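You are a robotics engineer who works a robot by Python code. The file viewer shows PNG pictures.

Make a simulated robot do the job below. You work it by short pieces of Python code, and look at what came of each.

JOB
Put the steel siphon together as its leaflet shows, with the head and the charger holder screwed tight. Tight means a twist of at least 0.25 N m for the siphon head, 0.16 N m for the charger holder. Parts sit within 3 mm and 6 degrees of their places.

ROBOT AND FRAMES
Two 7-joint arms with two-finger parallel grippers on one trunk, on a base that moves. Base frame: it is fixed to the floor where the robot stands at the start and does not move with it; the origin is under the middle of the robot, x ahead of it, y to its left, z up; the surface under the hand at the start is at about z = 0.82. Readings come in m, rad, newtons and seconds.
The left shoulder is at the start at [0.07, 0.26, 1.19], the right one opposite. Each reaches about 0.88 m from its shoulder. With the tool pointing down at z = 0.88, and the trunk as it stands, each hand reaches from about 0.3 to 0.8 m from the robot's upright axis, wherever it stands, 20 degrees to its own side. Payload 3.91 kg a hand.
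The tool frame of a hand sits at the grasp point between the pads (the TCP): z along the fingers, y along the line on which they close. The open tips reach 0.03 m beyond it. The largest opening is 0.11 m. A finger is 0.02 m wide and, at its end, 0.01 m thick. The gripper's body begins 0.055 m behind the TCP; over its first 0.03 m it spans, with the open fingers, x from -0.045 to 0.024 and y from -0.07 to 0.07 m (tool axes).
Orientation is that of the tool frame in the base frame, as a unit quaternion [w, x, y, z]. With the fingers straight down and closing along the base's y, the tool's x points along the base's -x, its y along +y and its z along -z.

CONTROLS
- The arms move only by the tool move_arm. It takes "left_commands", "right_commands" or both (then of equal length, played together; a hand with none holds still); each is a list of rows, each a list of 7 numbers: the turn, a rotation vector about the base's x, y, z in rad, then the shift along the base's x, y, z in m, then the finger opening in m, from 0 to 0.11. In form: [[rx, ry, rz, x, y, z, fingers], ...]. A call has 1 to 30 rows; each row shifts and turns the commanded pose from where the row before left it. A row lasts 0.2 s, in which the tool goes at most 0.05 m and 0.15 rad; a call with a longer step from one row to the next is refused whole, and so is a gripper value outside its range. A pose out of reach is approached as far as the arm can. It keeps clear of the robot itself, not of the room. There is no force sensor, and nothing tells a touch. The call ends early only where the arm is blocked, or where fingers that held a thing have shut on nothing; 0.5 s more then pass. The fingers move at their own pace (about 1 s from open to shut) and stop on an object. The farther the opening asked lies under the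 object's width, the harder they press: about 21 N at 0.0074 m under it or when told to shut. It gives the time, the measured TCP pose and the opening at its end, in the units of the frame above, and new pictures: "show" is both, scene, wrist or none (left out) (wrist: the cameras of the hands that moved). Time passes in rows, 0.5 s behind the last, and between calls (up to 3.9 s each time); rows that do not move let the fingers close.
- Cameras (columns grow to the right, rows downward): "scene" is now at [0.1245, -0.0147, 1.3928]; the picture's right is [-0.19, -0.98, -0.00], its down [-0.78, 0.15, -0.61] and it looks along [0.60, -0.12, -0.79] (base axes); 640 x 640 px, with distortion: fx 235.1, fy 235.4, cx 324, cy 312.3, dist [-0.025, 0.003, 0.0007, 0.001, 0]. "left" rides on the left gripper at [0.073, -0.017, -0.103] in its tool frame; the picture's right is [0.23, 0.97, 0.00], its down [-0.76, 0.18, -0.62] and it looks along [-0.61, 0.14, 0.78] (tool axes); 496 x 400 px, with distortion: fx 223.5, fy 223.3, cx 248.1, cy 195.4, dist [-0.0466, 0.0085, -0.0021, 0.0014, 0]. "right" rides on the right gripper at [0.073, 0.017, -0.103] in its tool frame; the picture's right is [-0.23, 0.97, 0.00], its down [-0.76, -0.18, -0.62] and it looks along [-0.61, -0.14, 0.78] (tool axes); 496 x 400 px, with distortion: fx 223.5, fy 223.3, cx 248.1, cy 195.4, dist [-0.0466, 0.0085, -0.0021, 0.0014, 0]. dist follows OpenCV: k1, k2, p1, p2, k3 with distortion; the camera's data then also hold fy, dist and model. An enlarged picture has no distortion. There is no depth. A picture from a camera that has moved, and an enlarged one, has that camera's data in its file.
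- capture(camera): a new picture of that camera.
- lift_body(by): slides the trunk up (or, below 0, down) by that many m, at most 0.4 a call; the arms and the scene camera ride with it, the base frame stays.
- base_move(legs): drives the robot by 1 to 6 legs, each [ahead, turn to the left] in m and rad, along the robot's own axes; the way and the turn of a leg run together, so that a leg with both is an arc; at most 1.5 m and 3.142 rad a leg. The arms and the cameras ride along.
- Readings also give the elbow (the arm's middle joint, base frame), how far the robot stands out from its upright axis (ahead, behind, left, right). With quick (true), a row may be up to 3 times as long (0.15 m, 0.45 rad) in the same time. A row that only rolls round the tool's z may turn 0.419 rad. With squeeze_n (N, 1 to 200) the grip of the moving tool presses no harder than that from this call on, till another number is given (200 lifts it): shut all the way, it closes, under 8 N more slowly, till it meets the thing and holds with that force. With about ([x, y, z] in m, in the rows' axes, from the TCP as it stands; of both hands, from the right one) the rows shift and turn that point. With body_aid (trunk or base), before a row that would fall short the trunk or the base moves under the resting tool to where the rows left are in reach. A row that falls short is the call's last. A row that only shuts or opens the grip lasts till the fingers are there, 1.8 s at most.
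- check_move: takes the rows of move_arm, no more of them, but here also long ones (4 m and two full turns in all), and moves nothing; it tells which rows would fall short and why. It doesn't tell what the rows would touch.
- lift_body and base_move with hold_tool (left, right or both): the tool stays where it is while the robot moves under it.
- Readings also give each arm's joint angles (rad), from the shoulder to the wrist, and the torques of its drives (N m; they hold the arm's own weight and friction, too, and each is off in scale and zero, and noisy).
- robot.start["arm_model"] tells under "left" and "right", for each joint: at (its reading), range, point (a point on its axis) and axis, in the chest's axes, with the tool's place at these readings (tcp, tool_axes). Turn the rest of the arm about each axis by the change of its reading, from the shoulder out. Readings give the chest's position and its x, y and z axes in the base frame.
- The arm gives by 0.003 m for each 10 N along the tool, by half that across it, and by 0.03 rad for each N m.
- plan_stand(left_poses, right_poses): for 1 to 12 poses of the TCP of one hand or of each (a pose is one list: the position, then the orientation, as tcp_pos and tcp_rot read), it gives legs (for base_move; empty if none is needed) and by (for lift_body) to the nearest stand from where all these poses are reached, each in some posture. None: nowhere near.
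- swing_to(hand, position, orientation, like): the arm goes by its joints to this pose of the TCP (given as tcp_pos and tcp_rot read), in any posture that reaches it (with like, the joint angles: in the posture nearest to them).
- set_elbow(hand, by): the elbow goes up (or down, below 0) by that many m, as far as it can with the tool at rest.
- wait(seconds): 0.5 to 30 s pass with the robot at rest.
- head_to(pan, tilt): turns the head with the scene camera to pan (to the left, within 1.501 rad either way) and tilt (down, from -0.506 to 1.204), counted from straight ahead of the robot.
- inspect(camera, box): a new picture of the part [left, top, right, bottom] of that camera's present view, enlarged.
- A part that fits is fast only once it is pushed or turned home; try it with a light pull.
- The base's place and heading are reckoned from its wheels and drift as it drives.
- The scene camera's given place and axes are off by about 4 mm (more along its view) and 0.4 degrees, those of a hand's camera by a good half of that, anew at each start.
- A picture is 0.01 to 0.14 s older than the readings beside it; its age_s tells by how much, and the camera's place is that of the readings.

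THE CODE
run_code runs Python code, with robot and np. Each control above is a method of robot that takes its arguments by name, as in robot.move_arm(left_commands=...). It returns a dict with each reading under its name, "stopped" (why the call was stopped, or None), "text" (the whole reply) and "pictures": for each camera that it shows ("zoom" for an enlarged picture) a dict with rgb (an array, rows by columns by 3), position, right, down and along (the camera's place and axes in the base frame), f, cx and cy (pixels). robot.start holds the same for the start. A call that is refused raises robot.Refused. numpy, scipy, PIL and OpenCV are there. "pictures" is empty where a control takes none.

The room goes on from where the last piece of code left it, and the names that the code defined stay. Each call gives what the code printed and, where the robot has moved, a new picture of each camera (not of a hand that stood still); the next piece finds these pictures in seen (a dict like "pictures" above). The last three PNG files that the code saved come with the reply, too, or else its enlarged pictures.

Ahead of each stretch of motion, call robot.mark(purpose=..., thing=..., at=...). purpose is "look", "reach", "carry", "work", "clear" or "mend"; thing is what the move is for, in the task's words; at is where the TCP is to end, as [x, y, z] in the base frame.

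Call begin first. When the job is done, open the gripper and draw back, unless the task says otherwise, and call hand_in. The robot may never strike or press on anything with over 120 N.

Request:
begin()

```text
The code runs in /workdir/runs/start0.
time_s: 0.0
left_tcp_pos: [0.4561, 0.0421, 1.2319]
left_tcp_rot: [0.0, 0.0, 1.0, 0.001]
left_width: 0.1098
left_joint angles: [2.41, 0.075, -1.78, 1.557, -1.459, 0.838, 3.011]
left_joint torques: [17.94, 2.87, 5.11, -5.48, 0.11, 0.13, 0.32]
left_elbow: [0.3279, 0.259, 1.4679]
right_tcp_pos: [0.3277, -0.2059, 1.1748]
right_tcp_rot: [0.001, 0.0, 1.0, 0.002]
right_width: 0.11
right_joint angles: [2.377, 0.627, -1.518, 2.412, -1.375, 0.819, -2.822]
right_joint torques: [13.34, -4.08, 3.31, -4.29, 0.01, 0.18, 0.02]
right_elbow: [0.2936, -0.4546, 1.4239]
trunk travel left (down, up): [-0.7, 0.24]
robot x, y, heading: [0.001, -0.0045, 0.001]
stands out: [0.503, 0.284, 0.328, 0.522]
chest position: [0.0007, -0.0008, 1.1908]
chest axes: [[1.0, 0.0, -0.0001], [0.0, 1.0, 0.0001], [0.0001, -0.0001, 1.0]]
head pan, tilt: [-0.192, 0.911]
at 0 s; pictures: scene, right, left
```

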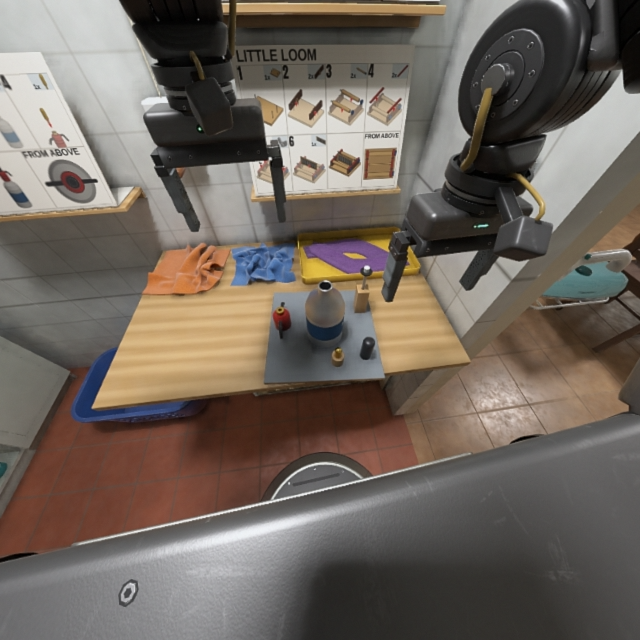

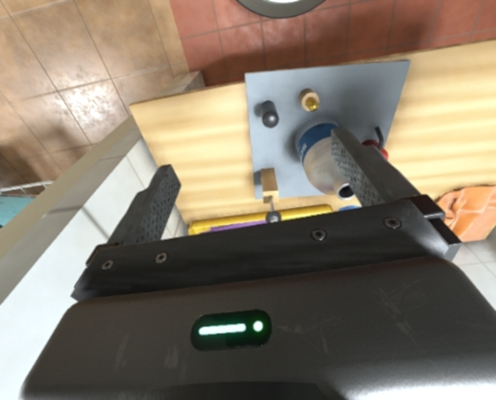

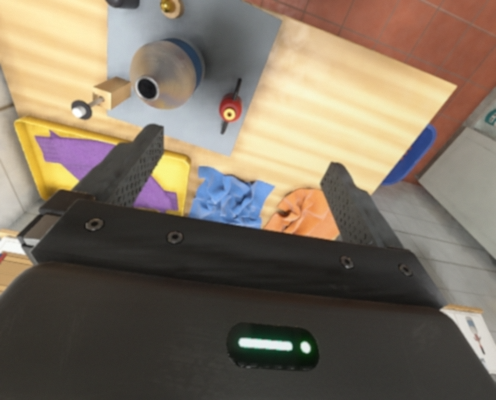

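```python
from PIL import Image
import cv2
def sv(p,name):
    Image.fromarray(np.asarray(p['rgb']).astype(np.uint8)).save(name)
r=robot.inspect(camera='scene',box=[255,255,395,395]); sv(r['pictures']['zoom'],'a.png'); print(r['text']); z0=r['pictures']['zoom']; print({k:v for k,v in z0.items() if k!='rgb'}, z0['rgb'].shape)
r=robot.inspect(camera='scene',box=[0,50,170,220]); sv(r['pictures']['zoom'],'b.png')
print(robot.start.keys()); print(robot.start['arm_model'])
```

```text
4.55 times; it has an f, cx and cy of its own
{'position': array([ 0.1245, -0.0147,  1.3928]), 'right': array([-1.916e-01, -9.815e-01, -1.000e-04]), 'down': array([-0.7761,  0.1515, -0.6122]), 'along': array([ 0.6009, -0.1172, -0.7907]), 'f': 1069.9, 'cx': 315.7, 'cy': 261.9, 'age_s': 0.022} (640, 640, 3)
dict_keys(['stopped', 'text', 'time_s', 'left_tcp_pos', 'left_tcp_rot', 'left_width', 'left_joint angles', 'left_joint torques', 'left_elbow', 'right_tcp_pos', 'right_tcp_rot', 'right_width', 'right_joint angles', 'right_joint torques', 'right_elbow', 'trunk travel left (down, up)', 'robot x, y, heading', 'stands out', 'chest position', 'chest axes', 'head pan, tilt', 'pictures', 'arm_model'])
{'left': {'at': [2.41047, 0.07505, -1.77936, 1.55771, -1.45997, 0.83811, 3.00999], 'range': [[-1.15192, 2.96706], [-0.40143, 2.56563], [-2.56563, 2.56563], [0.03491, 2.51327], [-1.46608, 1.46608], [-2.00713, 2.00713], [-3.00197, 3.00197]], 'point': [[0.0698, 0.1879, 0.0001], [0.0698, 0.2603, 0.0001], [0.1454, 0.2688, 0.0843], [0.328, 0.2584, 0.2784], [0.3978, 0.035, 0.2844], [0.4549, 0.0426, 0.2325], [0.4549, 0.0426, 0.1775]], 'axis': [[0.0, -1.0, 0.0001], [-0.7446, 0.0001, 0.6675], [-0.6657, -0.0751, -0.7425], [0.718, 0.2065, -0.6647], [-0.6629, -0.0879, -0.7435], [-0.1312, 0.9914, -0.0002], [-0.0002, 0.0002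, 1.0]], 'slides': [False, False, False, False, False, False, False], 'tcp': [0.4549, 0.0425, 0.0425], 'tool_axes': [[-1.0, 0.0001, -0.0002], [0.0001, 1.0, -0.0002], [0.0002, -0.0002, -1.0]]}, 'right': {'at': [2.37749, 0.62622, -1.51896, 2.41205, -1.37514, 0.81821, -2.82237], 'range': [[-1.15192, 2.96706], [-0.40143, 2.56563], [-2.56563, 2.56563], [0.03491, 2.51327], [-1.46608, 1.46608], [-2.00713, 2.00713], [-3.00197, 3.00197]], 'point': [[0.0698, -0.1877, 0.0001], [0.0698, -0.26, 0.0001], [0.1335, -0.3265, 0.0665], [0.2933, -0.4567, 0.2357], [0.2733, -0.2235, 0.2281], [0.3271, -0.2056, 0.1753], [0.3272, -0.2055, 0.1203]], 'axis': [[0.0, -1.0, 0.0001], [0.722, -0.0001, -0.6918], [0.5606, -0.586, 0.5851], [-0.7421, -0.042, 0.669], [0.6476, 0.2126, 0.7317], [-0.3139, 0.9494, 0.0019], [0.0019, 0.0026, -1.0]], 'slides': [False, False, False, False, False, False, False], 'tcp': [0.3275, -0.2051, -0.0147], 'tool_axes': [[-1.0, -0.0001, -0.0019], [-0.0001, 1.0, 0.0026], [0.0019, 0.0026, -1.0]]}}
at 0 s; pictures: a.png, b.png
```

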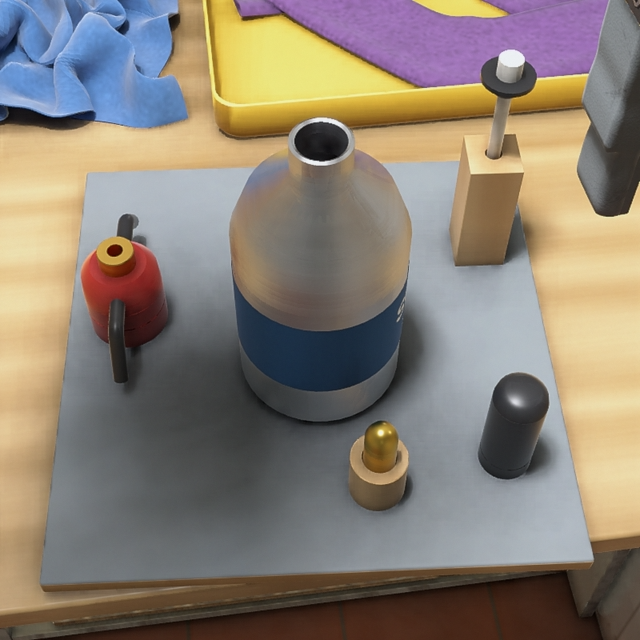

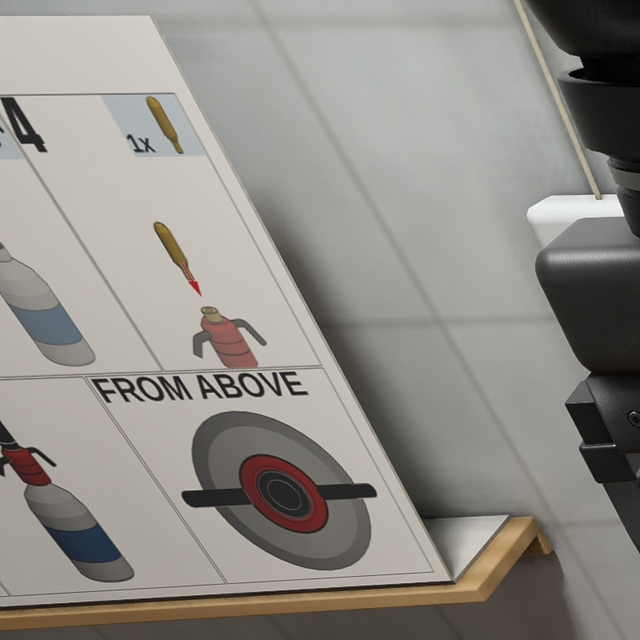

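```python
S0=robot.start['pictures']
robot.mark(purpose='look',thing='siphon leaflet',at=list(robot.start['left_tcp_pos']))
r=robot.head_to(pan=0.7,tilt=0.45); print(r['text']); S1=r['pictures']['scene']
```

```text
time_s: 1.6
left_tcp_pos: [0.4561, 0.0421, 1.2319]
left_tcp_rot: [0.0, 0.0, 1.0, 0.001]
left_width: 0.1098
left_joint angles: [2.41, 0.075, -1.78, 1.557, -1.459, 0.838, 3.011]
left_joint torques: [17.81, 3.09, 5.07, -5.15, 0.09, 0.19, 0.37]
left_elbow: [0.3279, 0.259, 1.4679]
right_tcp_pos: [0.3277, -0.2059, 1.1748]
right_tcp_rot: [0.001, 0.0, 1.0, 0.002]
right_width: 0.11
right_joint angles: [2.377, 0.627, -1.518, 2.412, -1.375, 0.819, -2.822]
right_joint torques: [13.31, -4.12, 3.29, -4.47, 0.02, 0.19, -0.02]
right_elbow: [0.2936, -0.4546, 1.4239]
trunk travel left (down, up): [-0.7, 0.24]
robot x, y, heading: [0.001, -0.0045, 0.001]
stands out: [0.503, 0.284, 0.328, 0.522]
chest position: [0.0007, -0.0008, 1.1908]
chest axes: [[1.0, 0.0, -0.0002], [0.0, 1.0, 0.0001], [0.0002, -0.0001, 1.0]]
head pan, tilt: [0.702, 0.45]
at 2 s; pictures: scene
```

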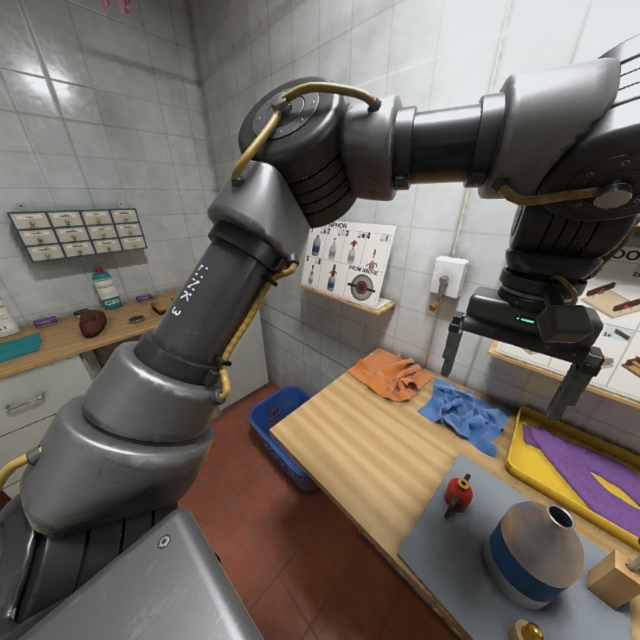

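```python
r=robot.inspect(camera='scene',box=[295,210,401,316]); sv(r['pictures']['zoom'],'a.png'); zl=r['pictures']['zoom']
im=Image.open('a.png')
im.crop((20,60,340,380)).resize((1100,1100),Image.LANCZOS).save('b.png')
im.crop((20,260,360,600)).resize((1100,1100),Image.LANCZOS).save('c.png')
```

```text
at 2 s; pictures: a.png, b.png, c.png
```

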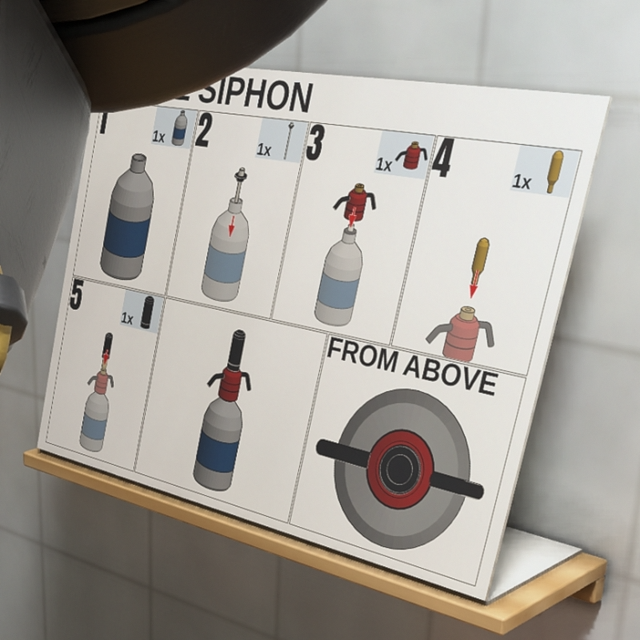

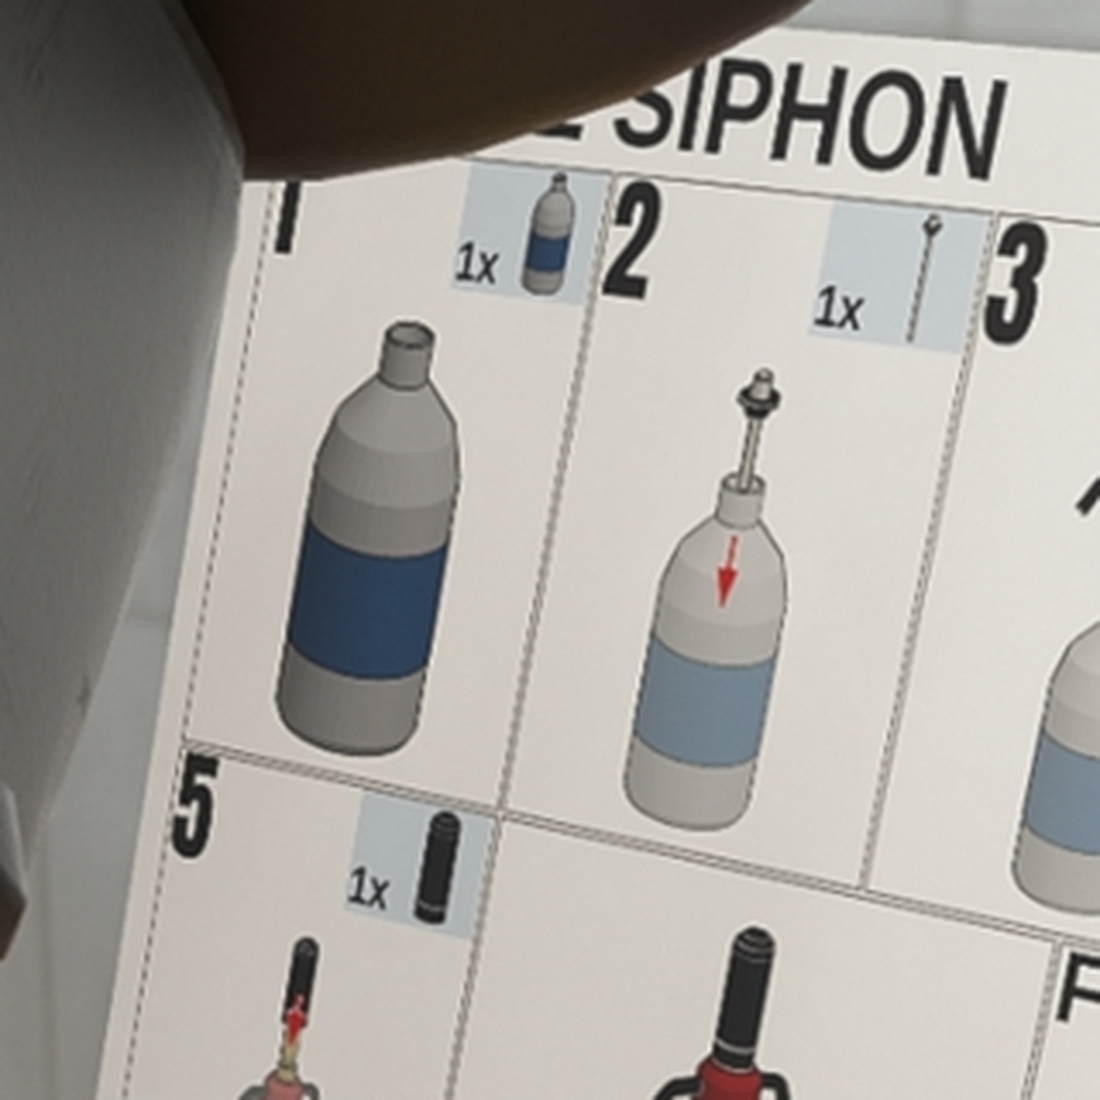

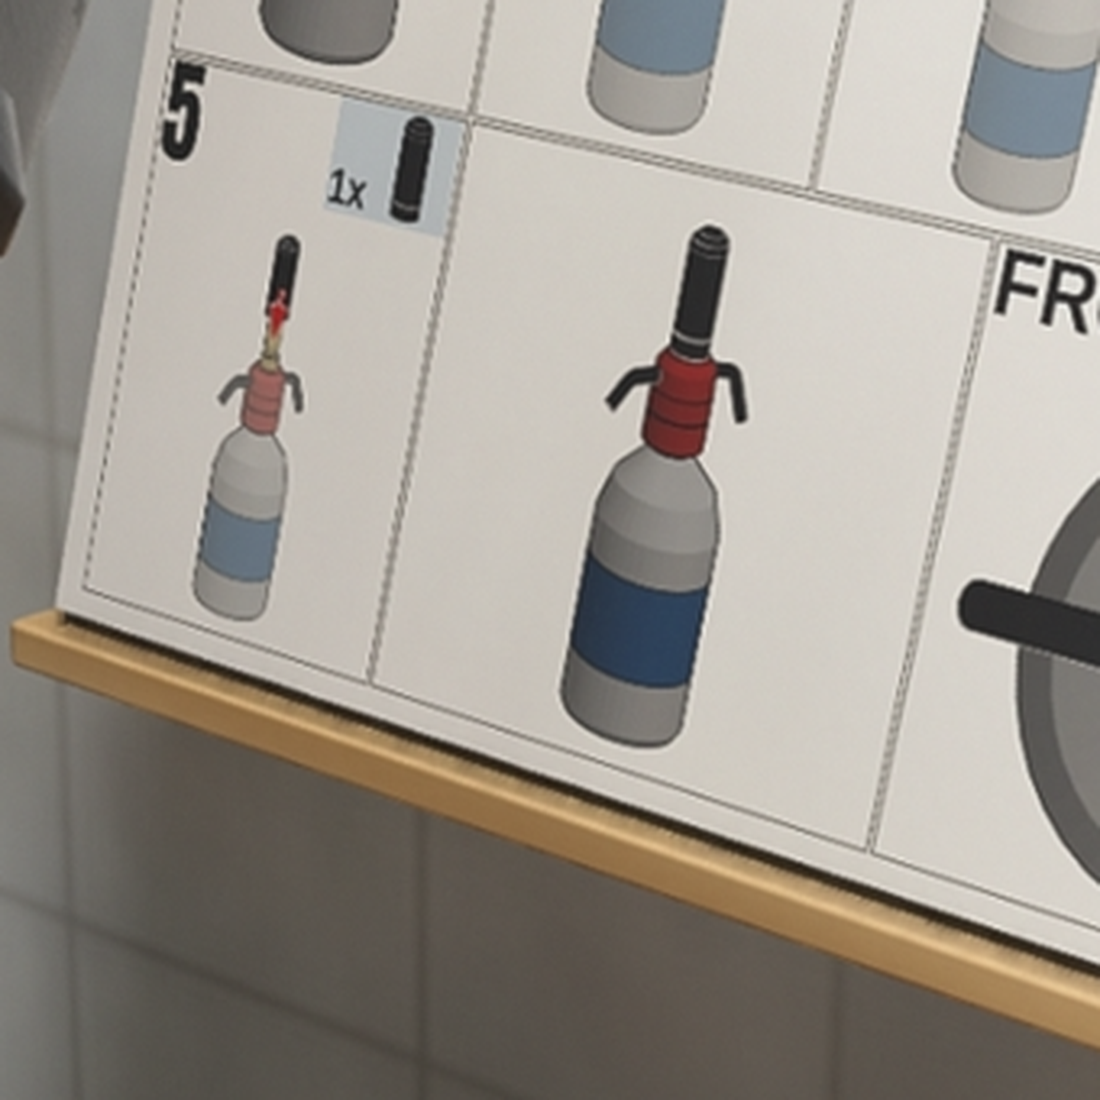

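```python
im.crop((290,120,610,380)).resize((1280,1040),Image.LANCZOS).save('a.png')
r=robot.inspect(camera='scene',box=[430,430,640,640]); sv(r['pictures']['zoom'],'b.png'); z1=r['pictures']['zoom']
r=robot.inspect(camera='scene',box=[405,445,511,551]); sv(r['pictures']['zoom'],'c.png'); z1h=r['pictures']['zoom']
for p in (z1,z1h,S1): print({k:v for k,v in p.items() if k!='rgb'})
```

```text
{'position': array([0.1213, 0.0598, 1.4325]), 'right': array([ 6.452e-01, -7.640e-01, -2.000e-04]), 'down': array([-0.3322, -0.2804, -0.9006]), 'along': array([ 0.688 ,  0.5811, -0.4347]), 'f': 671.2, 'cx': -304.7, 'cy': -338.7, 'age_s': 0.025}
{'position': array([0.1213, 0.0598, 1.4325]), 'right': array([ 6.452e-01, -7.640e-01, -2.000e-04]), 'down': array([-0.3322, -0.2804, -0.9006]), 'along': array([ 0.688 ,  0.5811, -0.4347]), 'f': 1341.3, 'cx': -462.7, 'cy': -762.8, 'age_s': 0.025}
{'position': array([0.1213, 0.0598, 1.4325]), 'right': array([ 6.452e-01, -7.640e-01, -2.000e-04]), 'down': array([-0.3322, -0.2804, -0.9006]), 'along': array([ 0.688 ,  0.5811, -0.4347]), 'f': 235.1, 'cx': 324.0, 'cy': 312.3, 'fy': 235.4, 'dist': array([-0.025 ,  0.003 ,  0.0007,  0.001 ,  0.    ]), 'model': 'radial', 'age_s': 0.025}
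at 2 s; pictures: a.png, b.png, c.png
```

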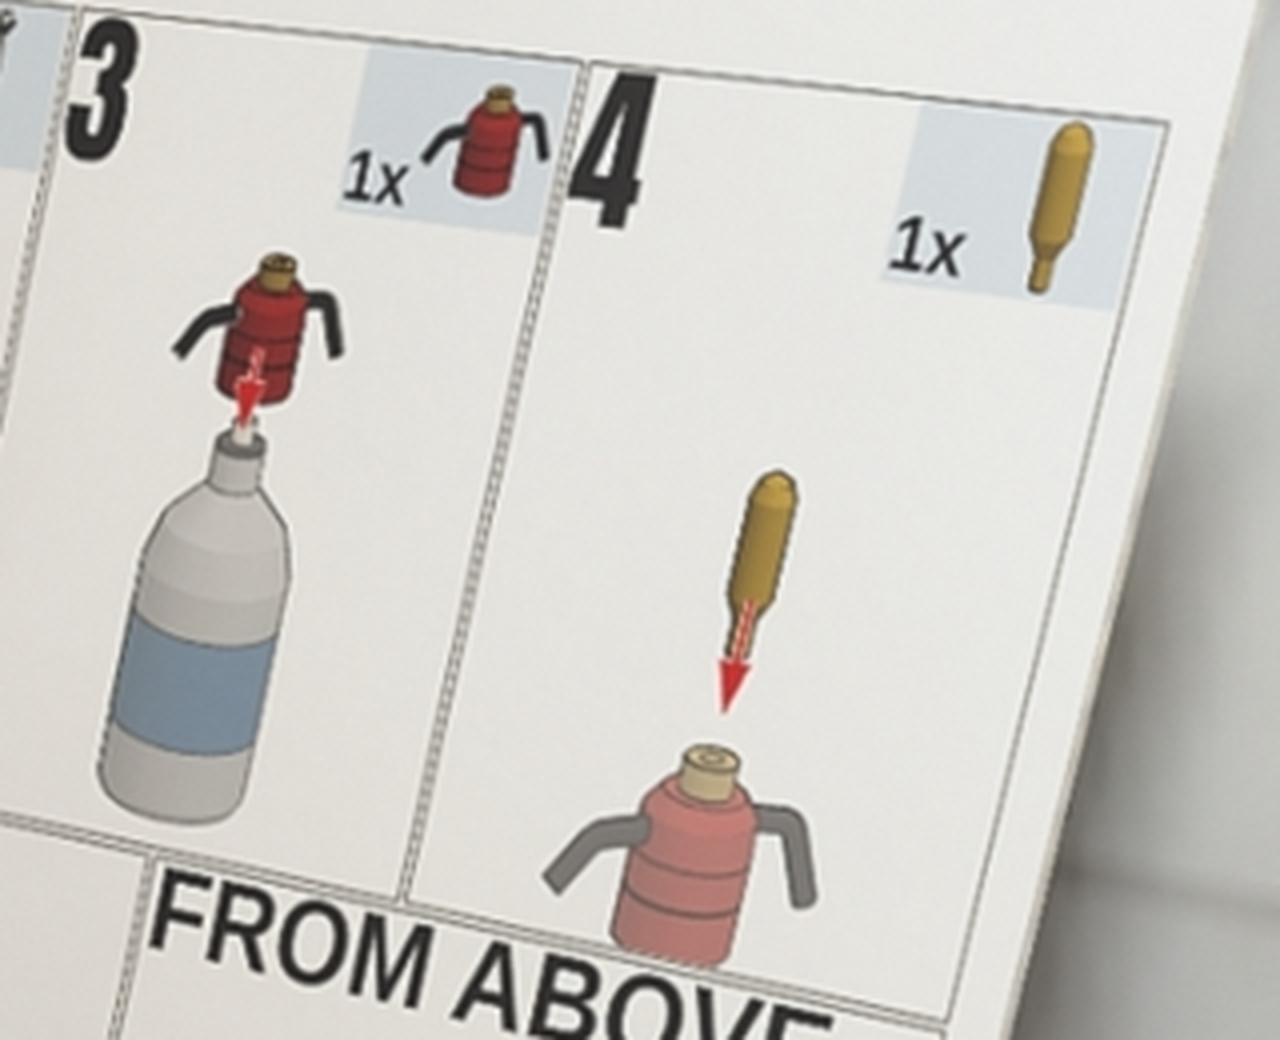

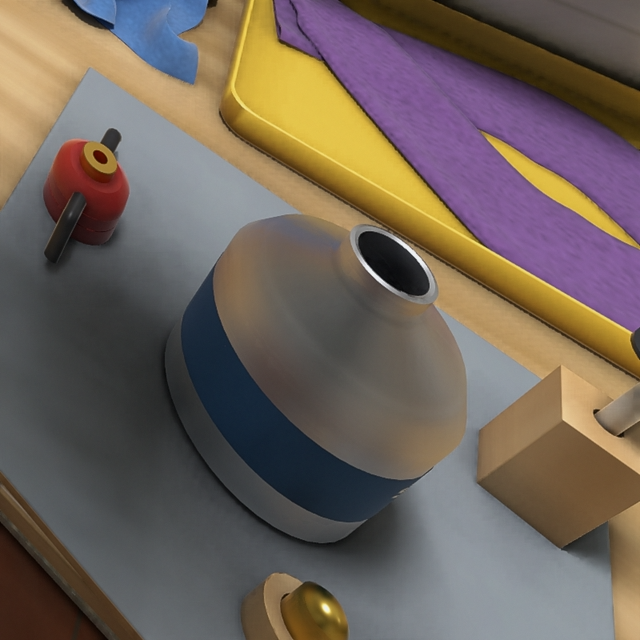

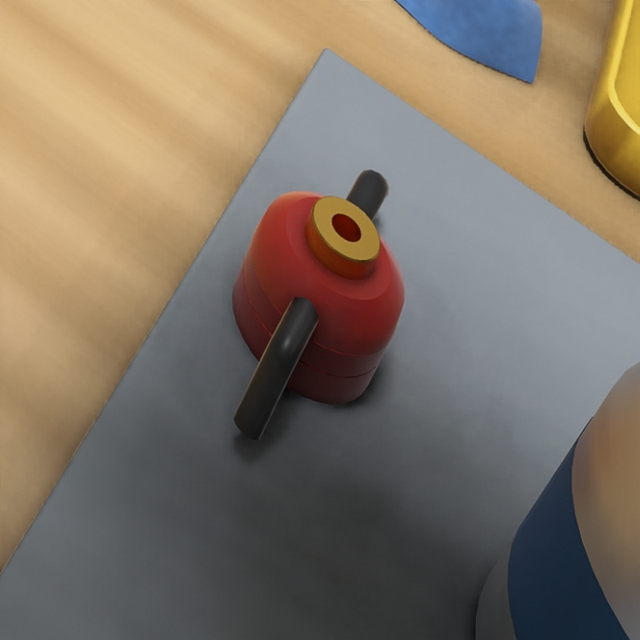

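```python
r=robot.inspect(camera='left',box=[55,0,265,170]); sv(r['pictures']['zoom'],'a.png'); zL=r['pictures']['zoom']
r=robot.inspect(camera='right',box=[230,55,420,235]); sv(r['pictures']['zoom'],'b.png'); zR=r['pictures']['zoom']
r=robot.inspect(camera='left',box=[185,68,275,143]); sv(r['pictures']['zoom'],'c.png'); zLh=r['pictures']['zoom']
for p in (zL,zR,zLh): print({k:v for k,v in p.items() if k!='rgb'},p['rgb'].shape)
```

```text
{'position': array([0.3838, 0.026 , 1.3336]), 'right': array([-2.270e-01,  9.739e-01, -9.000e-04]), 'down': array([0.7618, 0.1782, 0.6228]), 'along': array([ 0.6067,  0.1407, -0.7824]), 'f': 488.5, 'cx': 452.7, 'cy': 449.6, 'age_s': 0.035} (394, 496, 3)
{'position': array([ 0.2545, -0.1888,  1.2771]), 'right': array([0.2275, 0.9738, 0.0014]), 'down': array([ 0.7602, -0.1786,  0.6248]), 'along': array([ 0.6086, -0.141 , -0.7808]), 'f': 473.4, 'cx': 79.2, 'cy': 307.3, 'age_s': 0.04} (394, 496, 3)
{'position': array([0.3838, 0.026 , 1.3336]), 'right': array([-2.270e-01,  9.739e-01, -9.000e-04]), 'down': array([0.7618, 0.1782, 0.6228]), 'along': array([ 0.6067,  0.1407, -0.7824]), 'f': 1144.5, 'cx': 343.0, 'cy': 663.0, 'age_s': 0.035} (394, 496, 3)
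at 2 s; pictures: a.png, b.png, c.png
```

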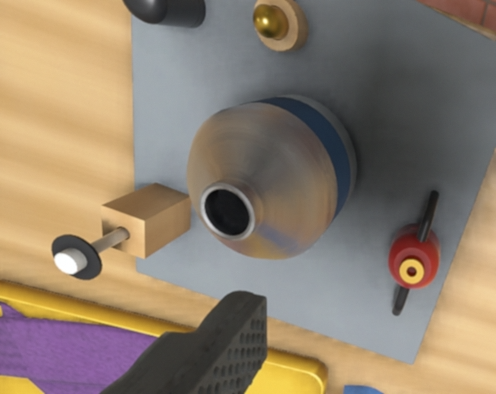

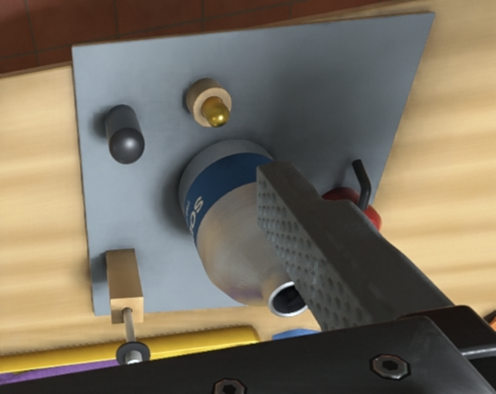

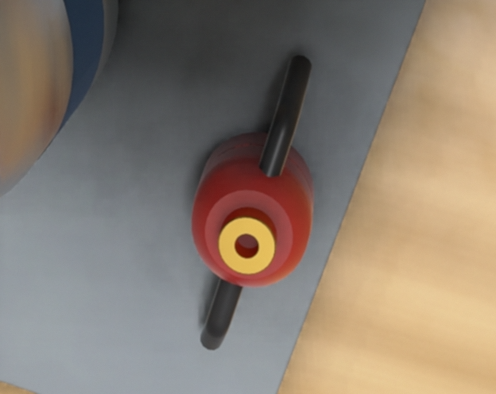

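```python
from scipy.spatial.transform import Rotation as Rot
from scipy.optimize import least_squares
np.set_printoptions(precision=4,suppress=True,linewidth=150)
def ray(p,u,v):
    if 'dist' in p:
        K=np.array([[p['f'],0,p['cx']],[0,p['fy'],p['cy']],[0,0,1.]])
        x,y=cv2.undistortPoints(np.array([[[u,v]]],float),K,np.array(p['dist'],float))[0,0]
    else: x,y=(u-p['cx'])/p['f'],(v-p['cy'])/p['f']
    d=x*np.array(p['right'])+y*np.array(p['down'])+np.array(p['along']); return np.array(p['position']),d/np.linalg.norm(d)
def proj(p,X):
    X=np.atleast_2d(X)-p['position']; c=np.stack([X@p['right'],X@p['down'],X@p['along']],1)
    if 'dist' in p:
        K=np.array([[p['f'],0,p['cx']],[0,p['fy'],p['cy']],[0,0,1.]])
        return cv2.projectPoints(c,np.zeros(3),np.zeros(3),K,np.array(p['dist'],float))[0][:,0]
    return np.stack([p['cx']+p['f']*c[:,0]/c[:,2],p['cy']+p['f']*c[:,1]/c[:,2]],1)
def tri(obs):
    A=np.zeros((3,3));b=np.zeros(3);R=[]
    for p,u,v in obs:
        o,d=ray(p,u,v);M=np.eye(3)-np.outer(d,d);A+=M;b+=M@o;R.append((M,o))
    X=np.linalg.solve(A,b);return X,np.array([np.linalg.norm(M@(X-o)) for M,o in R])
def onz(p,u,v,z):
    o,d=ray(p,u,v);return o+d*(z-o[2])/d[2]
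pts={'mouth':[(z0,321.5,141),(z1,393,264),(zL,228,211),(zR,289,299)],
'headtop':[(z0,114.5,250.5),(z1h,346.5,228.5),(zLh,246.5,245.5)],
'tubetop':[(z0,511,58),(zL,66,262)],
'flange':[(z0,509,76),(zL,76,257),(zR,133,353)],
'mat_fl':[(z0,88,172),(z1h,327,48),(zL,414,363)],
'mat_nl':[(z0,41,584),(zR,434,13)],
'mat_nr':[(z0,593,563),(zR,72,45)],
'mat_fr':[(zL,136,270),(zR,94,315)],
'charger':[(z0,381,437),(zL,268,20),(zR,216,113),(z1,319,615)],
'holder':[(z0,521,398),(zR,126,146)],
'blockhole':[(z0,494,154),(zL,122,233),(zR,127,310),(z1,607,419)]}
for k,o in pts.items(): print(k,*tri(o))
```

```text
mouth [ 0.4823 -0.0915  1.0152] [0.0042 0.0067 0.0021 0.002 ]
headtop [0.533  0.0224 0.8939] [0.0049 0.0065 0.0024]
tubetop [ 0.5493 -0.2082  0.9916] [0.0001 0.0001]
flange [ 0.5498 -0.2091  0.9776] [0.0002 0.0008 0.0009]
mat_fl [0.6534 0.0416 0.8374] [0.0033 0.0064 0.0031]
mat_nl [0.378  0.0951 0.8021] [0.0012 0.0012]
mat_nr [ 0.3292 -0.2138  0.8065] [0.0024 0.0024]
mat_fr [ 0.6234 -0.2552  0.8236] [0.0006 0.0006]
charger [ 0.3909 -0.1067  0.8769] [0.004  0.0009 0.0032 0.0068]
holder [ 0.4013 -0.1831  0.88  ] [0.002 0.002]
blockhole [ 0.548  -0.2106  0.9164] [0.0022 0.0026 0.002  0.0059]
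at 2 s; pictures: none, as the robot has not moved
```

```python
AM=robot.start['arm_model']
def fk(hand,q,chest=np.array([0.0007,-0.0008,1.1908]),allp=False):
    m=AM[hand];R=np.eye(3);t=np.zeros(3);P=[]
    for i in range(7):
        a=np.array(m['axis'][i]);a=a/np.linalg.norm(a);p=np.array(m['point'][i])
        P.append(R@p+t+chest)
        Ri=Rot.from_rotvec(a*(q[i]-m['at'][i])).as_matrix();ti=p-Ri@p
        t=R@ti+t;R=R@Ri
    T=R@np.array(m['tcp'])+t+chest;Rt=R@np.array(m['tool_axes']).T
    return (T,Rt,np.array(P)) if allp else (T,Rt)
def q2R(q): return Rot.from_quat([q[1],q[2],q[3],q[0]]).as_matrix()
def R2q(R): x,y,z,w=Rot.from_matrix(R).as_quat();return [w,x,y,z]
RD=np.diag([-1.,1,-1])
def Rz(a): return Rot.from_rotvec([0,0,a]).as_matrix()
def down(yaw): return Rz(yaw)@RD
def ik(hand,pos,R,q0,dz=0,w=0.002):
    rg=np.array(AM[hand]['range']);ch=np.array([0.0007,-0.0008,1.1908+dz]);q0=np.clip(q0,rg[:,0]+1e-3,rg[:,1]-1e-3)
    def f(q):
        T,Rt=fk(hand,q,ch);return np.r_[T-pos,0.3*Rot.from_matrix(Rt@R.T).as_rotvec(),w*(q-q0)]
    s=least_squares(f,q0,bounds=(rg[:,0],rg[:,1]));return s.x,np.linalg.norm(s.fun[:6]),fk(hand,s.x,ch,True)[2][3]
qR=np.array(robot.start['right_joint angles']);qL=np.array(robot.start['left_joint angles'])
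for dz in (0,0.1,0.2):
    print('dz',dz);q=qR
    for n,p in [('tube',[.549,-.209,1.01]),('tubeup',[.549,-.209,1.23]),('over',[.482,-.092,1.23]),('in',[.482,-.092,1.05]),('head',[.533,.022,.86]),('hup',[.533,.022,1.1]),('chg',[.39,-.107,.88]),('hold',[.40,-.183,.87]),('holdup',[.482,-.092,1.2])]:
        q,e,el=ik('right',np.array(p),down(0),q,dz);print(n,q,round(e,4),el)
r=robot.check_move(right_commands=[[0,0,0,.221,-.003,-.10,.04],[0,0,0,0,0,-.065,.04],[0,0,0,0,0,.22,.04],[0,0,0,-.067,.117,0,.04],[0,0,0,0,0,-.18,.04]]);print(r['text'])
```

```text
dz 0
tube [ 2.3126  0.1636 -2.5656  1.8965 -0.6145  0.4154 -3.002 ] 0.0576 [ 0.3653 -0.3057  1.4259]
tubeup [ 2.7024  0.1654 -2.5656  1.749  -0.5731  0.9098 -3.002 ] 0.0813 [ 0.2539 -0.3064  1.5202]
over [ 2.7325  0.007  -2.4845  1.6935 -0.5321  1.0603 -3.002 ] 0.0 [ 0.2435 -0.2444  1.5285]
in [ 2.4399 -0.0136 -2.5089  1.9168 -0.4593  0.5703 -2.8853] 0.0 [ 0.3336 -0.2372  1.4636]
head [ 1.9201 -0.3236 -2.5656  1.4134 -0.4911  0.4704 -2.8769] 0.0 [ 0.4114 -0.1244  1.2874]
hup [ 2.3846 -0.2333 -2.412   1.4525 -0.5549  0.8882 -2.8964] 0.0 [ 0.3368 -0.1531  1.4392]
chg [ 2.0941 -0.0866 -2.5549  2.1897 -0.4595 -0.0266 -2.7404] 0.0 [ 0.4086 -0.2109  1.3563]
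hold [ 2.0241  0.1774 -2.5656  2.2301 -0.5906 -0.0954 -2.9506] 0.0 [ 0.4194 -0.3109  1.332 ]
holdup [ 2.6726  0.0348 -2.4312  1.7457 -0.5924  0.9645 -3.002 ] 0.0 [ 0.2627 -0.2537  1.5183]
dz 0.1
tube [ 2.0898  0.146  -2.5656  1.8626 -0.637   0.2182 -3.002 ] 0.0599 [ 0.4106 -0.2991  1.4553]
tubeup [ 2.5486  0.1692 -2.5656  1.8517 -0.5914  0.6819 -3.002 ] 0.0657 [ 0.302  -0.3078  1.5881]
over [ 2.5593  0.0418 -2.424   1.8485 -0.5698  0.7687 -2.9454] 0.0 [ 0.2984 -0.2562  1.5946]
in [ 2.2022 -0.0292 -2.5125  1.9138 -0.5107  0.3393 -2.9002] 0.0 [ 0.3901 -0.2314  1.4937]
head [ 1.6466 -0.3259 -2.5656  1.2234 -0.5929  0.3621 -3.002 ] 0.0022 [ 0.4245 -0.1236  1.2918]
hup [ 2.1568 -0.2142 -2.3361  1.4787 -0.7057  0.6422 -2.9571] 0.0 [ 0.3865 -0.1585  1.4749]
chg [ 1.7745 -0.0504 -2.5423  2.027  -0.5855 -0.1783 -2.8388] 0.0 [ 0.4449 -0.2242  1.3422]
hold [ 1.7394  0.1593 -2.5656  2.0677 -0.6299 -0.2491 -3.002 ] 0.0082 [ 0.4458 -0.3041  1.3285]
holdup [ 2.4132  0.1172 -2.2533  1.8634 -0.8036  0.6536 -3.002 ] 0.0 [ 0.3371 -0.2811  1.5605]
dz 0.2
tube [ 1.8596  0.1167 -2.5656  1.7641 -0.6583  0.0593 -3.002 ] 0.0704 [ 0.44   -0.288   1.4736]
tubeup [ 2.355   0.1656 -2.5656  1.8954 -0.6103  0.4583 -3.002 ] 0.0581 [ 0.355  -0.3064  1.6381]
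over [ 2.3529  0.0326 -2.4223  1.9179 -0.5877  0.5076 -2.9183] 0.0 [ 0.3557 -0.2526  1.6414]
in [ 1.9556 -0.0559 -2.5504  1.8239 -0.5308  0.1681 -2.9441] 0.0 [ 0.4294 -0.2223  1.5086]
head [ 1.4278 -0.3255 -2.5656  1.1014 -0.6252  0.203  -3.002 ] 0.0394 [ 0.4163 -0.1237  1.3149]
hup [ 1.9307 -0.2299 -2.3522  1.4245 -0.7454  0.4597 -3.002 ] 0.0 [ 0.4183 -0.1531  1.4985]
chg [ 1.5015 -0.0355 -2.5656  1.7838 -0.5972 -0.2466 -2.9866] 0.0 [ 0.4454 -0.2304  1.3389]
hold [ 1.4894  0.0983 -2.5656  1.8518 -0.6635 -0.3385 -3.002 ] 0.0329 [ 0.4454 -0.2811  1.3343]
holdup [ 2.1753  0.1227 -2.2275  1.9052 -0.8516  0.3963 -2.9865] 0.0 [ 0.3927 -0.2827  1.5905]
right hand would fall short: row 1, 2, 3, 4 (row 1: joint 7 at its end (1 is at the shoulder); short by 0.179 m and 0.0 rad; another posture of the arm reaches the last pose; with body_aid the robot looks for a place from which the rows are in reach)
at 2 s; pictures: scene
```

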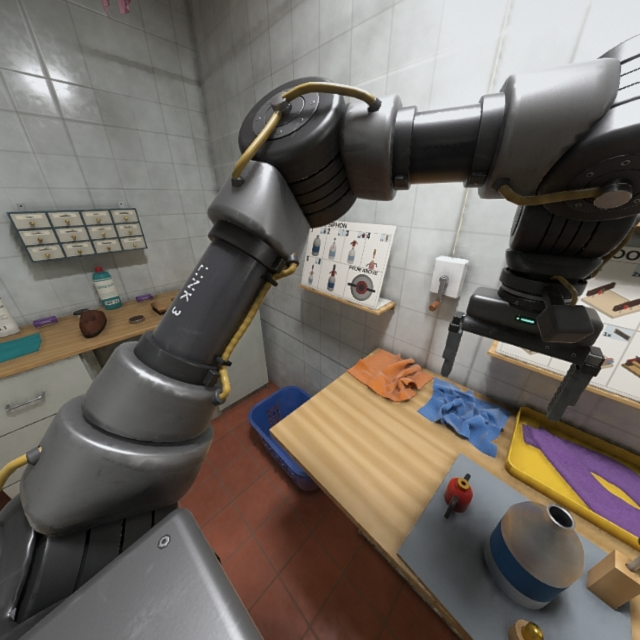

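```python
robot.mark(purpose='look',thing='siphon parts',at=list(robot.start['right_tcp_pos']))
r=robot.head_to(pan=-0.2,tilt=0.65); S2=r['pictures']['scene']; last=r
def zoomat(cam,X,name=None,half=None,pic=None):
    p=pic or robot.capture(camera=cam)['pictures'][cam]
    u,v=proj(p,np.array(X,float))[0];H,W=p['rgb'].shape[:2]
    hw=half or W/12; hh=hw*H/W
    u=np.clip(u,hw,W-hw);v=np.clip(v,hh,H-hh)
    z=robot.inspect(camera=cam,box=[int(round(u-hw)),int(round(v-hh)),int(round(u+hw)),int(round(v+hh))])['pictures']['zoom']
    if name: sv(z,name)
    return z
z2a=zoomat('scene',[.51,-.15,.975],'a.png',pic=S2)
z2b=zoomat('scene',[.51,-.03,.89],'b.png',pic=S2)
z2c=zoomat('scene',[.41,-.13,.86],'c.png',pic=S2)
print({k:v for k,v in S2.items() if k!='rgb'})
```

```text
{'position': array([ 0.1363, -0.0176,  1.4144]), 'right': array([-0.1982, -0.9802, -0.0001]), 'down': array([-0.5922,  0.1198, -0.7968]), 'along': array([ 0.781 , -0.1579, -0.6042]), 'f': 235.1, 'cx': 324.0, 'cy': 312.3, 'fy': 235.4, 'dist': array([-0.025 ,  0.003 ,  0.0007,  0.001 ,  0.    ]), 'model': 'radial', 'age_s': 0.028}
at 3 s; pictures: scene, a.png, b.png, c.png
```

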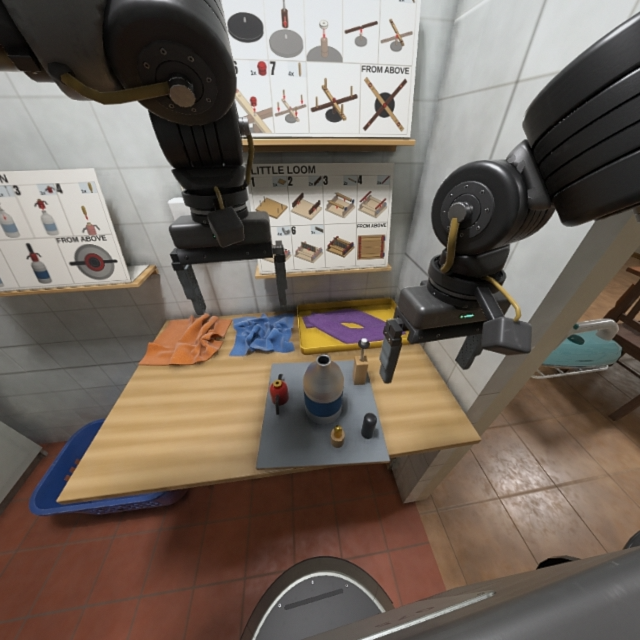

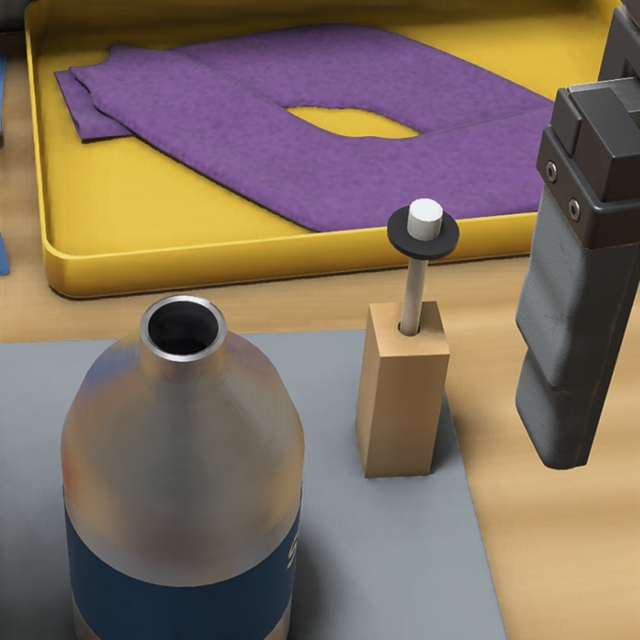

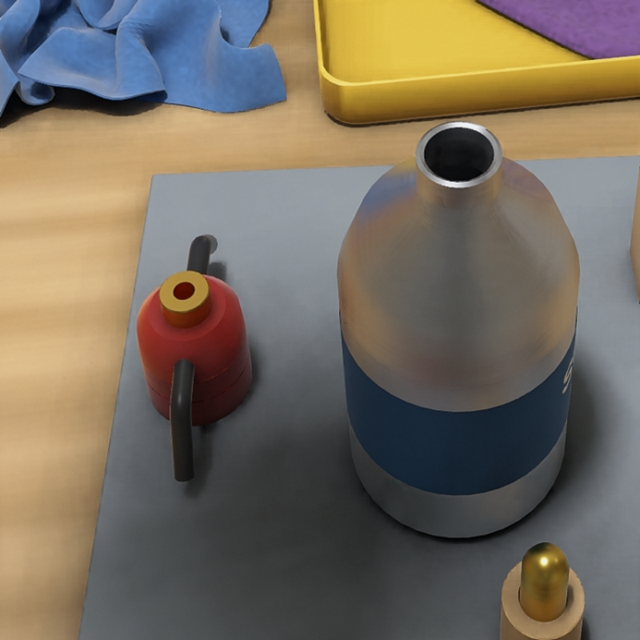

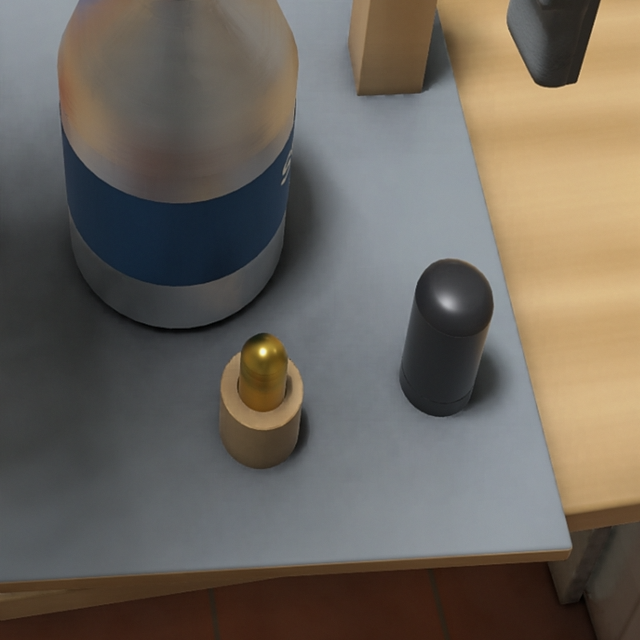

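```python
for p in (z0,z1,z1h,z2a,z2b,z2c,S1,S2): p['cam']='scene'
zL['cam']=zLh['cam']='left'; zR['cam']='right'
pts['mouth']+=[(z2a,182.5,328.5),(z2b,459,154.5)]
pts['headtop']+=[(z2b,184,290.5)]
pts['tubetop']+=[(z2a,426,209.5)]
pts['flange']+=[(z2a,423.5,231)]
pts['mat_fl']+=[(z2b,152,175.5)]
pts['mat_nr']+=[(z2c,571,549)]
pts['charger']+=[(z2c,265,356),(z2b,545,565)]
pts['holder']+=[(z2c,454,298)]
pts['blockhole']+=[(z2a,409,328)]
CAL={c:np.zeros(6) for c in ('scene','left','right')}
def cor(p,cal=None):
    c=(cal or CAL)[p['cam']];M=np.stack([p['right'],p['down'],p['along']],1);M2=M@Rot.from_rotvec(c[3:]).as_matrix()
    q=dict(p);q['position']=np.array(p['position'])+M@c[:3];q['right'],q['down'],q['along']=M2.T;return q
def BA(pts,extra=None,sig=1.0):
    names=list(pts);X0=np.array([tri([(cor(p),u,v) for p,u,v in pts[n]])[0] for n in names]);cams=['scene','left','right']
    def f(x):
        cal={c:x[6*i:6*i+6] for i,c in enumerate(cams)};X=x[18:].reshape(-1,3);res=[]
        for n,Xi in zip(names,X):
            for p,u,v in pts[n]: res+=list((proj(cor(p,cal),Xi)[0]-[u,v])/sig)
        for c in cams:
            s=1 if c=='scene' else .6
            res+=list(cal[c]/(s*np.array([.003,.003,.004,.005,.005,.005])))
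        if extra: res+=list(extra(dict(zip(names,X)),cal))
        return np.array(res)
    s=least_squares(f,np.r_[np.concatenate([CAL[c] for c in cams]),X0.ravel()],x_scale=0.001,loss='soft_l1',f_scale=2)
    cal={c:s.x[6*i:6*i+6] for i,c in enumerate(cams)};X=dict(zip(names,s.x[18:].reshape(-1,3)))
    sd=np.sqrt(np.diag(np.linalg.inv(s.jac.T@s.jac)))[18:].reshape(-1,3)
    for n,d in zip(names,sd): print(n,X[n],'sd',d,[round(float(np.linalg.norm(proj(cor(p,cal),X[n])[0]-[u,v])),1) for p,u,v in pts[n]])
    print(cal);return cal,X
def ex(X,cal):
    zs=[X[k][2] for k in ('mat_fl','mat_nl','mat_nr','mat_fr')];return (np.array(zs)-np.mean(zs))/0.0003
CAL,X=BA(pts,ex)
```

```text
mouth [ 0.4842 -0.0905  1.0202] sd [0.0027 0.001  0.0029] [0.2, 0.9, 0.5, 0.9, 0.9, 0.3]
headtop [0.5371 0.0215 0.8978] sd [0.0033 0.0009 0.0039] [0.9, 0.4, 0.6, 0.7]
tubetop [ 0.551  -0.2095  0.9948] sd [0.0033 0.0018 0.0033] [0.2, 0.7, 0.5]
flange [ 0.5509 -0.2099  0.982 ] sd [0.0033 0.0017 0.0034] [0.7, 0.8, 1.8, 0.3]
mat_fl [0.6666 0.0408 0.8301] sd [0.0044 0.0012 0.0046] [0.8, 1.4, 2.2, 1.3]
mat_nl [0.3717 0.0835 0.83  ] sd [0.0023 0.0012 0.0046] [0.8, 1.0]
mat_nr [ 0.3275 -0.2112  0.83  ] sd [0.002  0.0017 0.0046] [1.6, 0.3, 0.9]
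mat_fr [ 0.6236 -0.2547  0.83  ] sd [0.0042 0.0023 0.0046] [0.3, 0.4]
charger [ 0.3943 -0.1059  0.8859] sd [0.0023 0.001  0.004 ] [0.7, 0.8, 2.5, 3.6, 1.9, 2.5]
holder [ 0.3984 -0.1824  0.8945] sd [0.0026 0.0016 0.0046] [0.4, 0.8, 0.3]
blockhole [ 0.5519 -0.2099  0.9194] sd [0.0035 0.0018 0.0039] [1.8, 1.5, 0.9, 3.6, 1.0]
{'scene': array([ 0.003 , -0.0039,  0.0085,  0.0019, -0.0001, -0.003 ]), 'left': array([-0.0017,  0.0012, -0.0005, -0.0036, -0.0018,  0.0001]), 'right': array([-0.0005,  0.0023, -0.0062, -0.0019,  0.0011,  0.0005])}
at 3 s; pictures: none, as the robot has not moved
```

```python
def circ(c,r,n=72,R=np.eye(3)):
    a=np.linspace(0,2*np.pi,n+1);return np.array(c)+(R@np.stack([r*np.cos(a),r*np.sin(a),0*a])).T
def overlay(p,curves,name,scale=2,crop=None,dots=True):
    img=cv2.resize(np.asarray(p['rgb']).astype(np.uint8),None,fx=scale,fy=scale,interpolation=cv2.INTER_CUBIC);q=cor(p)
    for C in curves:
        uv=(proj(q,C)+0.5)*scale-0.5
        for u,v in uv:
            if abs(u)<1e4 and abs(v)<1e4: cv2.circle(img,(int(round(u)),int(round(v))),1,(0,255,0),-1)
    if crop: img=img[int(crop[1]*scale):int(crop[3]*scale),int(crop[0]*scale):int(crop[2]*scale)]
    Image.fromarray(img).save(name)
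def rz(p,u,v,c):
    "closest approach of ray to vertical axis through c: signed radius, height"
    o,d=ray(cor(p),u,v);t=((c[:2]-o[:2])@d[:2])/(d[:2]@d[:2]);P=o+t*d
    return round(float(np.cross(np.r_[d[:2]/np.linalg.norm(d[:2]),0],np.r_[P[:2]-c[:2],0])[2]),4),round(float(P[2]),4)
def front(p,u,v,c,r):
    o,d=ray(cor(p),u,v);a=d[:2]@d[:2];b=2*d[:2]@(o[:2]-c[:2]);cc=(o[:2]-c[:2])@(o[:2]-c[:2])-r*r
    t=(-b-np.sqrt(b*b-4*a*cc))/2/a;return o+t*d
B=X['mouth'];H=X['headtop'];T=X['flange']
print('bottle',[rz(z2b,u,v,B) for u,v in [(339,310),(578,310),(348,420),(569,410),(337,275),(579,270),(416,155),(502,155),(425,155),(493,155)]])
print('front',[front(z2b,457,v,B,.046)[2] for v in (411,494,537)])
print('head',[rz(z2b,u,v,H) for u,v in [(137,325),(244,322),(147,385),(252,380),(160,290),(208,290),(173,290),(195,290)]], front(z2b,207,426,H,.022))
print('tube',[rz(z2a,u,v,T) for u,v in [(387,231),(460,231),(410,209),(443,210),(408,270),(425,272)]])
print('charger',[rz(z2c,u,v,X['charger']) for u,v in [(241,360),(288,360),(239,390),(285,392),(220,390),(303,390)]])
print('holder',[rz(z2c,u,v,X['holder']) for u,v in [(415,295),(493,303),(400,375),(474,390)]],front(z2c,432,416,X['holder'],.0145))
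print('spout near end',tri([(cor(z2b),184,474),(cor(zLh),301,60),(cor(z1h),247,428),(cor(zR),357,162)]))
print('spout far end',tri([(cor(z2b),207,243),(cor(zLh),211,340),(cor(z1h),372,186)]))
zg=robot.inspect(camera='scene',box=[160,190,295,325])['pictures']['zoom'];zg['cam']='scene';sv(zg,'a.png')
zg2=robot.inspect(camera='scene',box=[375,240,535,400])['pictures']['zoom'];zg2['cam']='scene'
def boxc(P,R,x0,x1,y0,y1,z):
    c=np.array([[x0,y0,z],[x1,y0,z],[x1,y1,z],[x0,y1,z],[x0,y0,z]]);L=np.concatenate([np.linspace(c[i],c[i+1],25) for i in range(4)]);return P+L@R.T
PL=np.array(last['left_tcp_pos']);PR=np.array(last['right_tcp_pos'])
overlay(zg,[boxc(PL,RD,-.045,.024,-.07,.07,-.055),boxc(PL,RD,-.01,.01,.055,.065,.03),boxc(PL,RD,-.01,.01,-.055,-.065,.03)],'a.png')
overlay(zg2,[boxc(PR,RD,-.045,.024,-.07,.07,-.055),boxc(PR,RD,-.01,.01,.055,.065,.03),boxc(PR,RD,-.01,.01,-.055,-.065,.03)],'b.png')
```

```text
bottle [(0.0485, 0.9355), (-0.0482, 0.9356), (0.0486, 0.8569), (-0.0481, 0.8646), (0.0482, 0.9579), (-0.0473, 0.9609), (0.0159, 1.0207), (-0.0157, 1.0208), (0.0126, 1.0204), (-0.0124, 1.0205)]
front [np.float64(0.9272374730595947), np.float64(0.8672657574269428), np.float64(0.8328750536398195)]
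head [(0.0227, 0.8844), (-0.0231, 0.8669), (0.0243, 0.8397), (-0.0228, 0.8214), (0.0102, 0.9028), (-0.0098, 0.8945), (0.0048, 0.9003), (-0.0044, 0.8965)] [0.5152 0.0205 0.8268]
tube [(0.0154, 0.9791), (-0.0154, 0.9862), (0.0069, 0.9938), (-0.0069, 0.9964), (0.0041, 0.9571), (-0.0033, 0.9576)]
charger [(0.0087, 0.8825), (-0.0091, 0.8871), (0.0088, 0.8588), (-0.0092, 0.862), (0.0162, 0.8583), (-0.016, 0.8668)]
holder [(0.0146, 0.8882), (-0.0143, 0.9014), (0.0142, 0.8242), (-0.0159, 0.8342)] [ 0.3851 -0.1765  0.8284]
spout near end (array([0.4807, 0.0293, 0.8486]), array([0.0005, 0.0005, 0.0004, 0.0006]))
spout far end (array([0.5979, 0.0132, 0.8511]), array([0.0008, 0.0004, 0.0008]))
at 3 s; pictures: a.png, b.png
```

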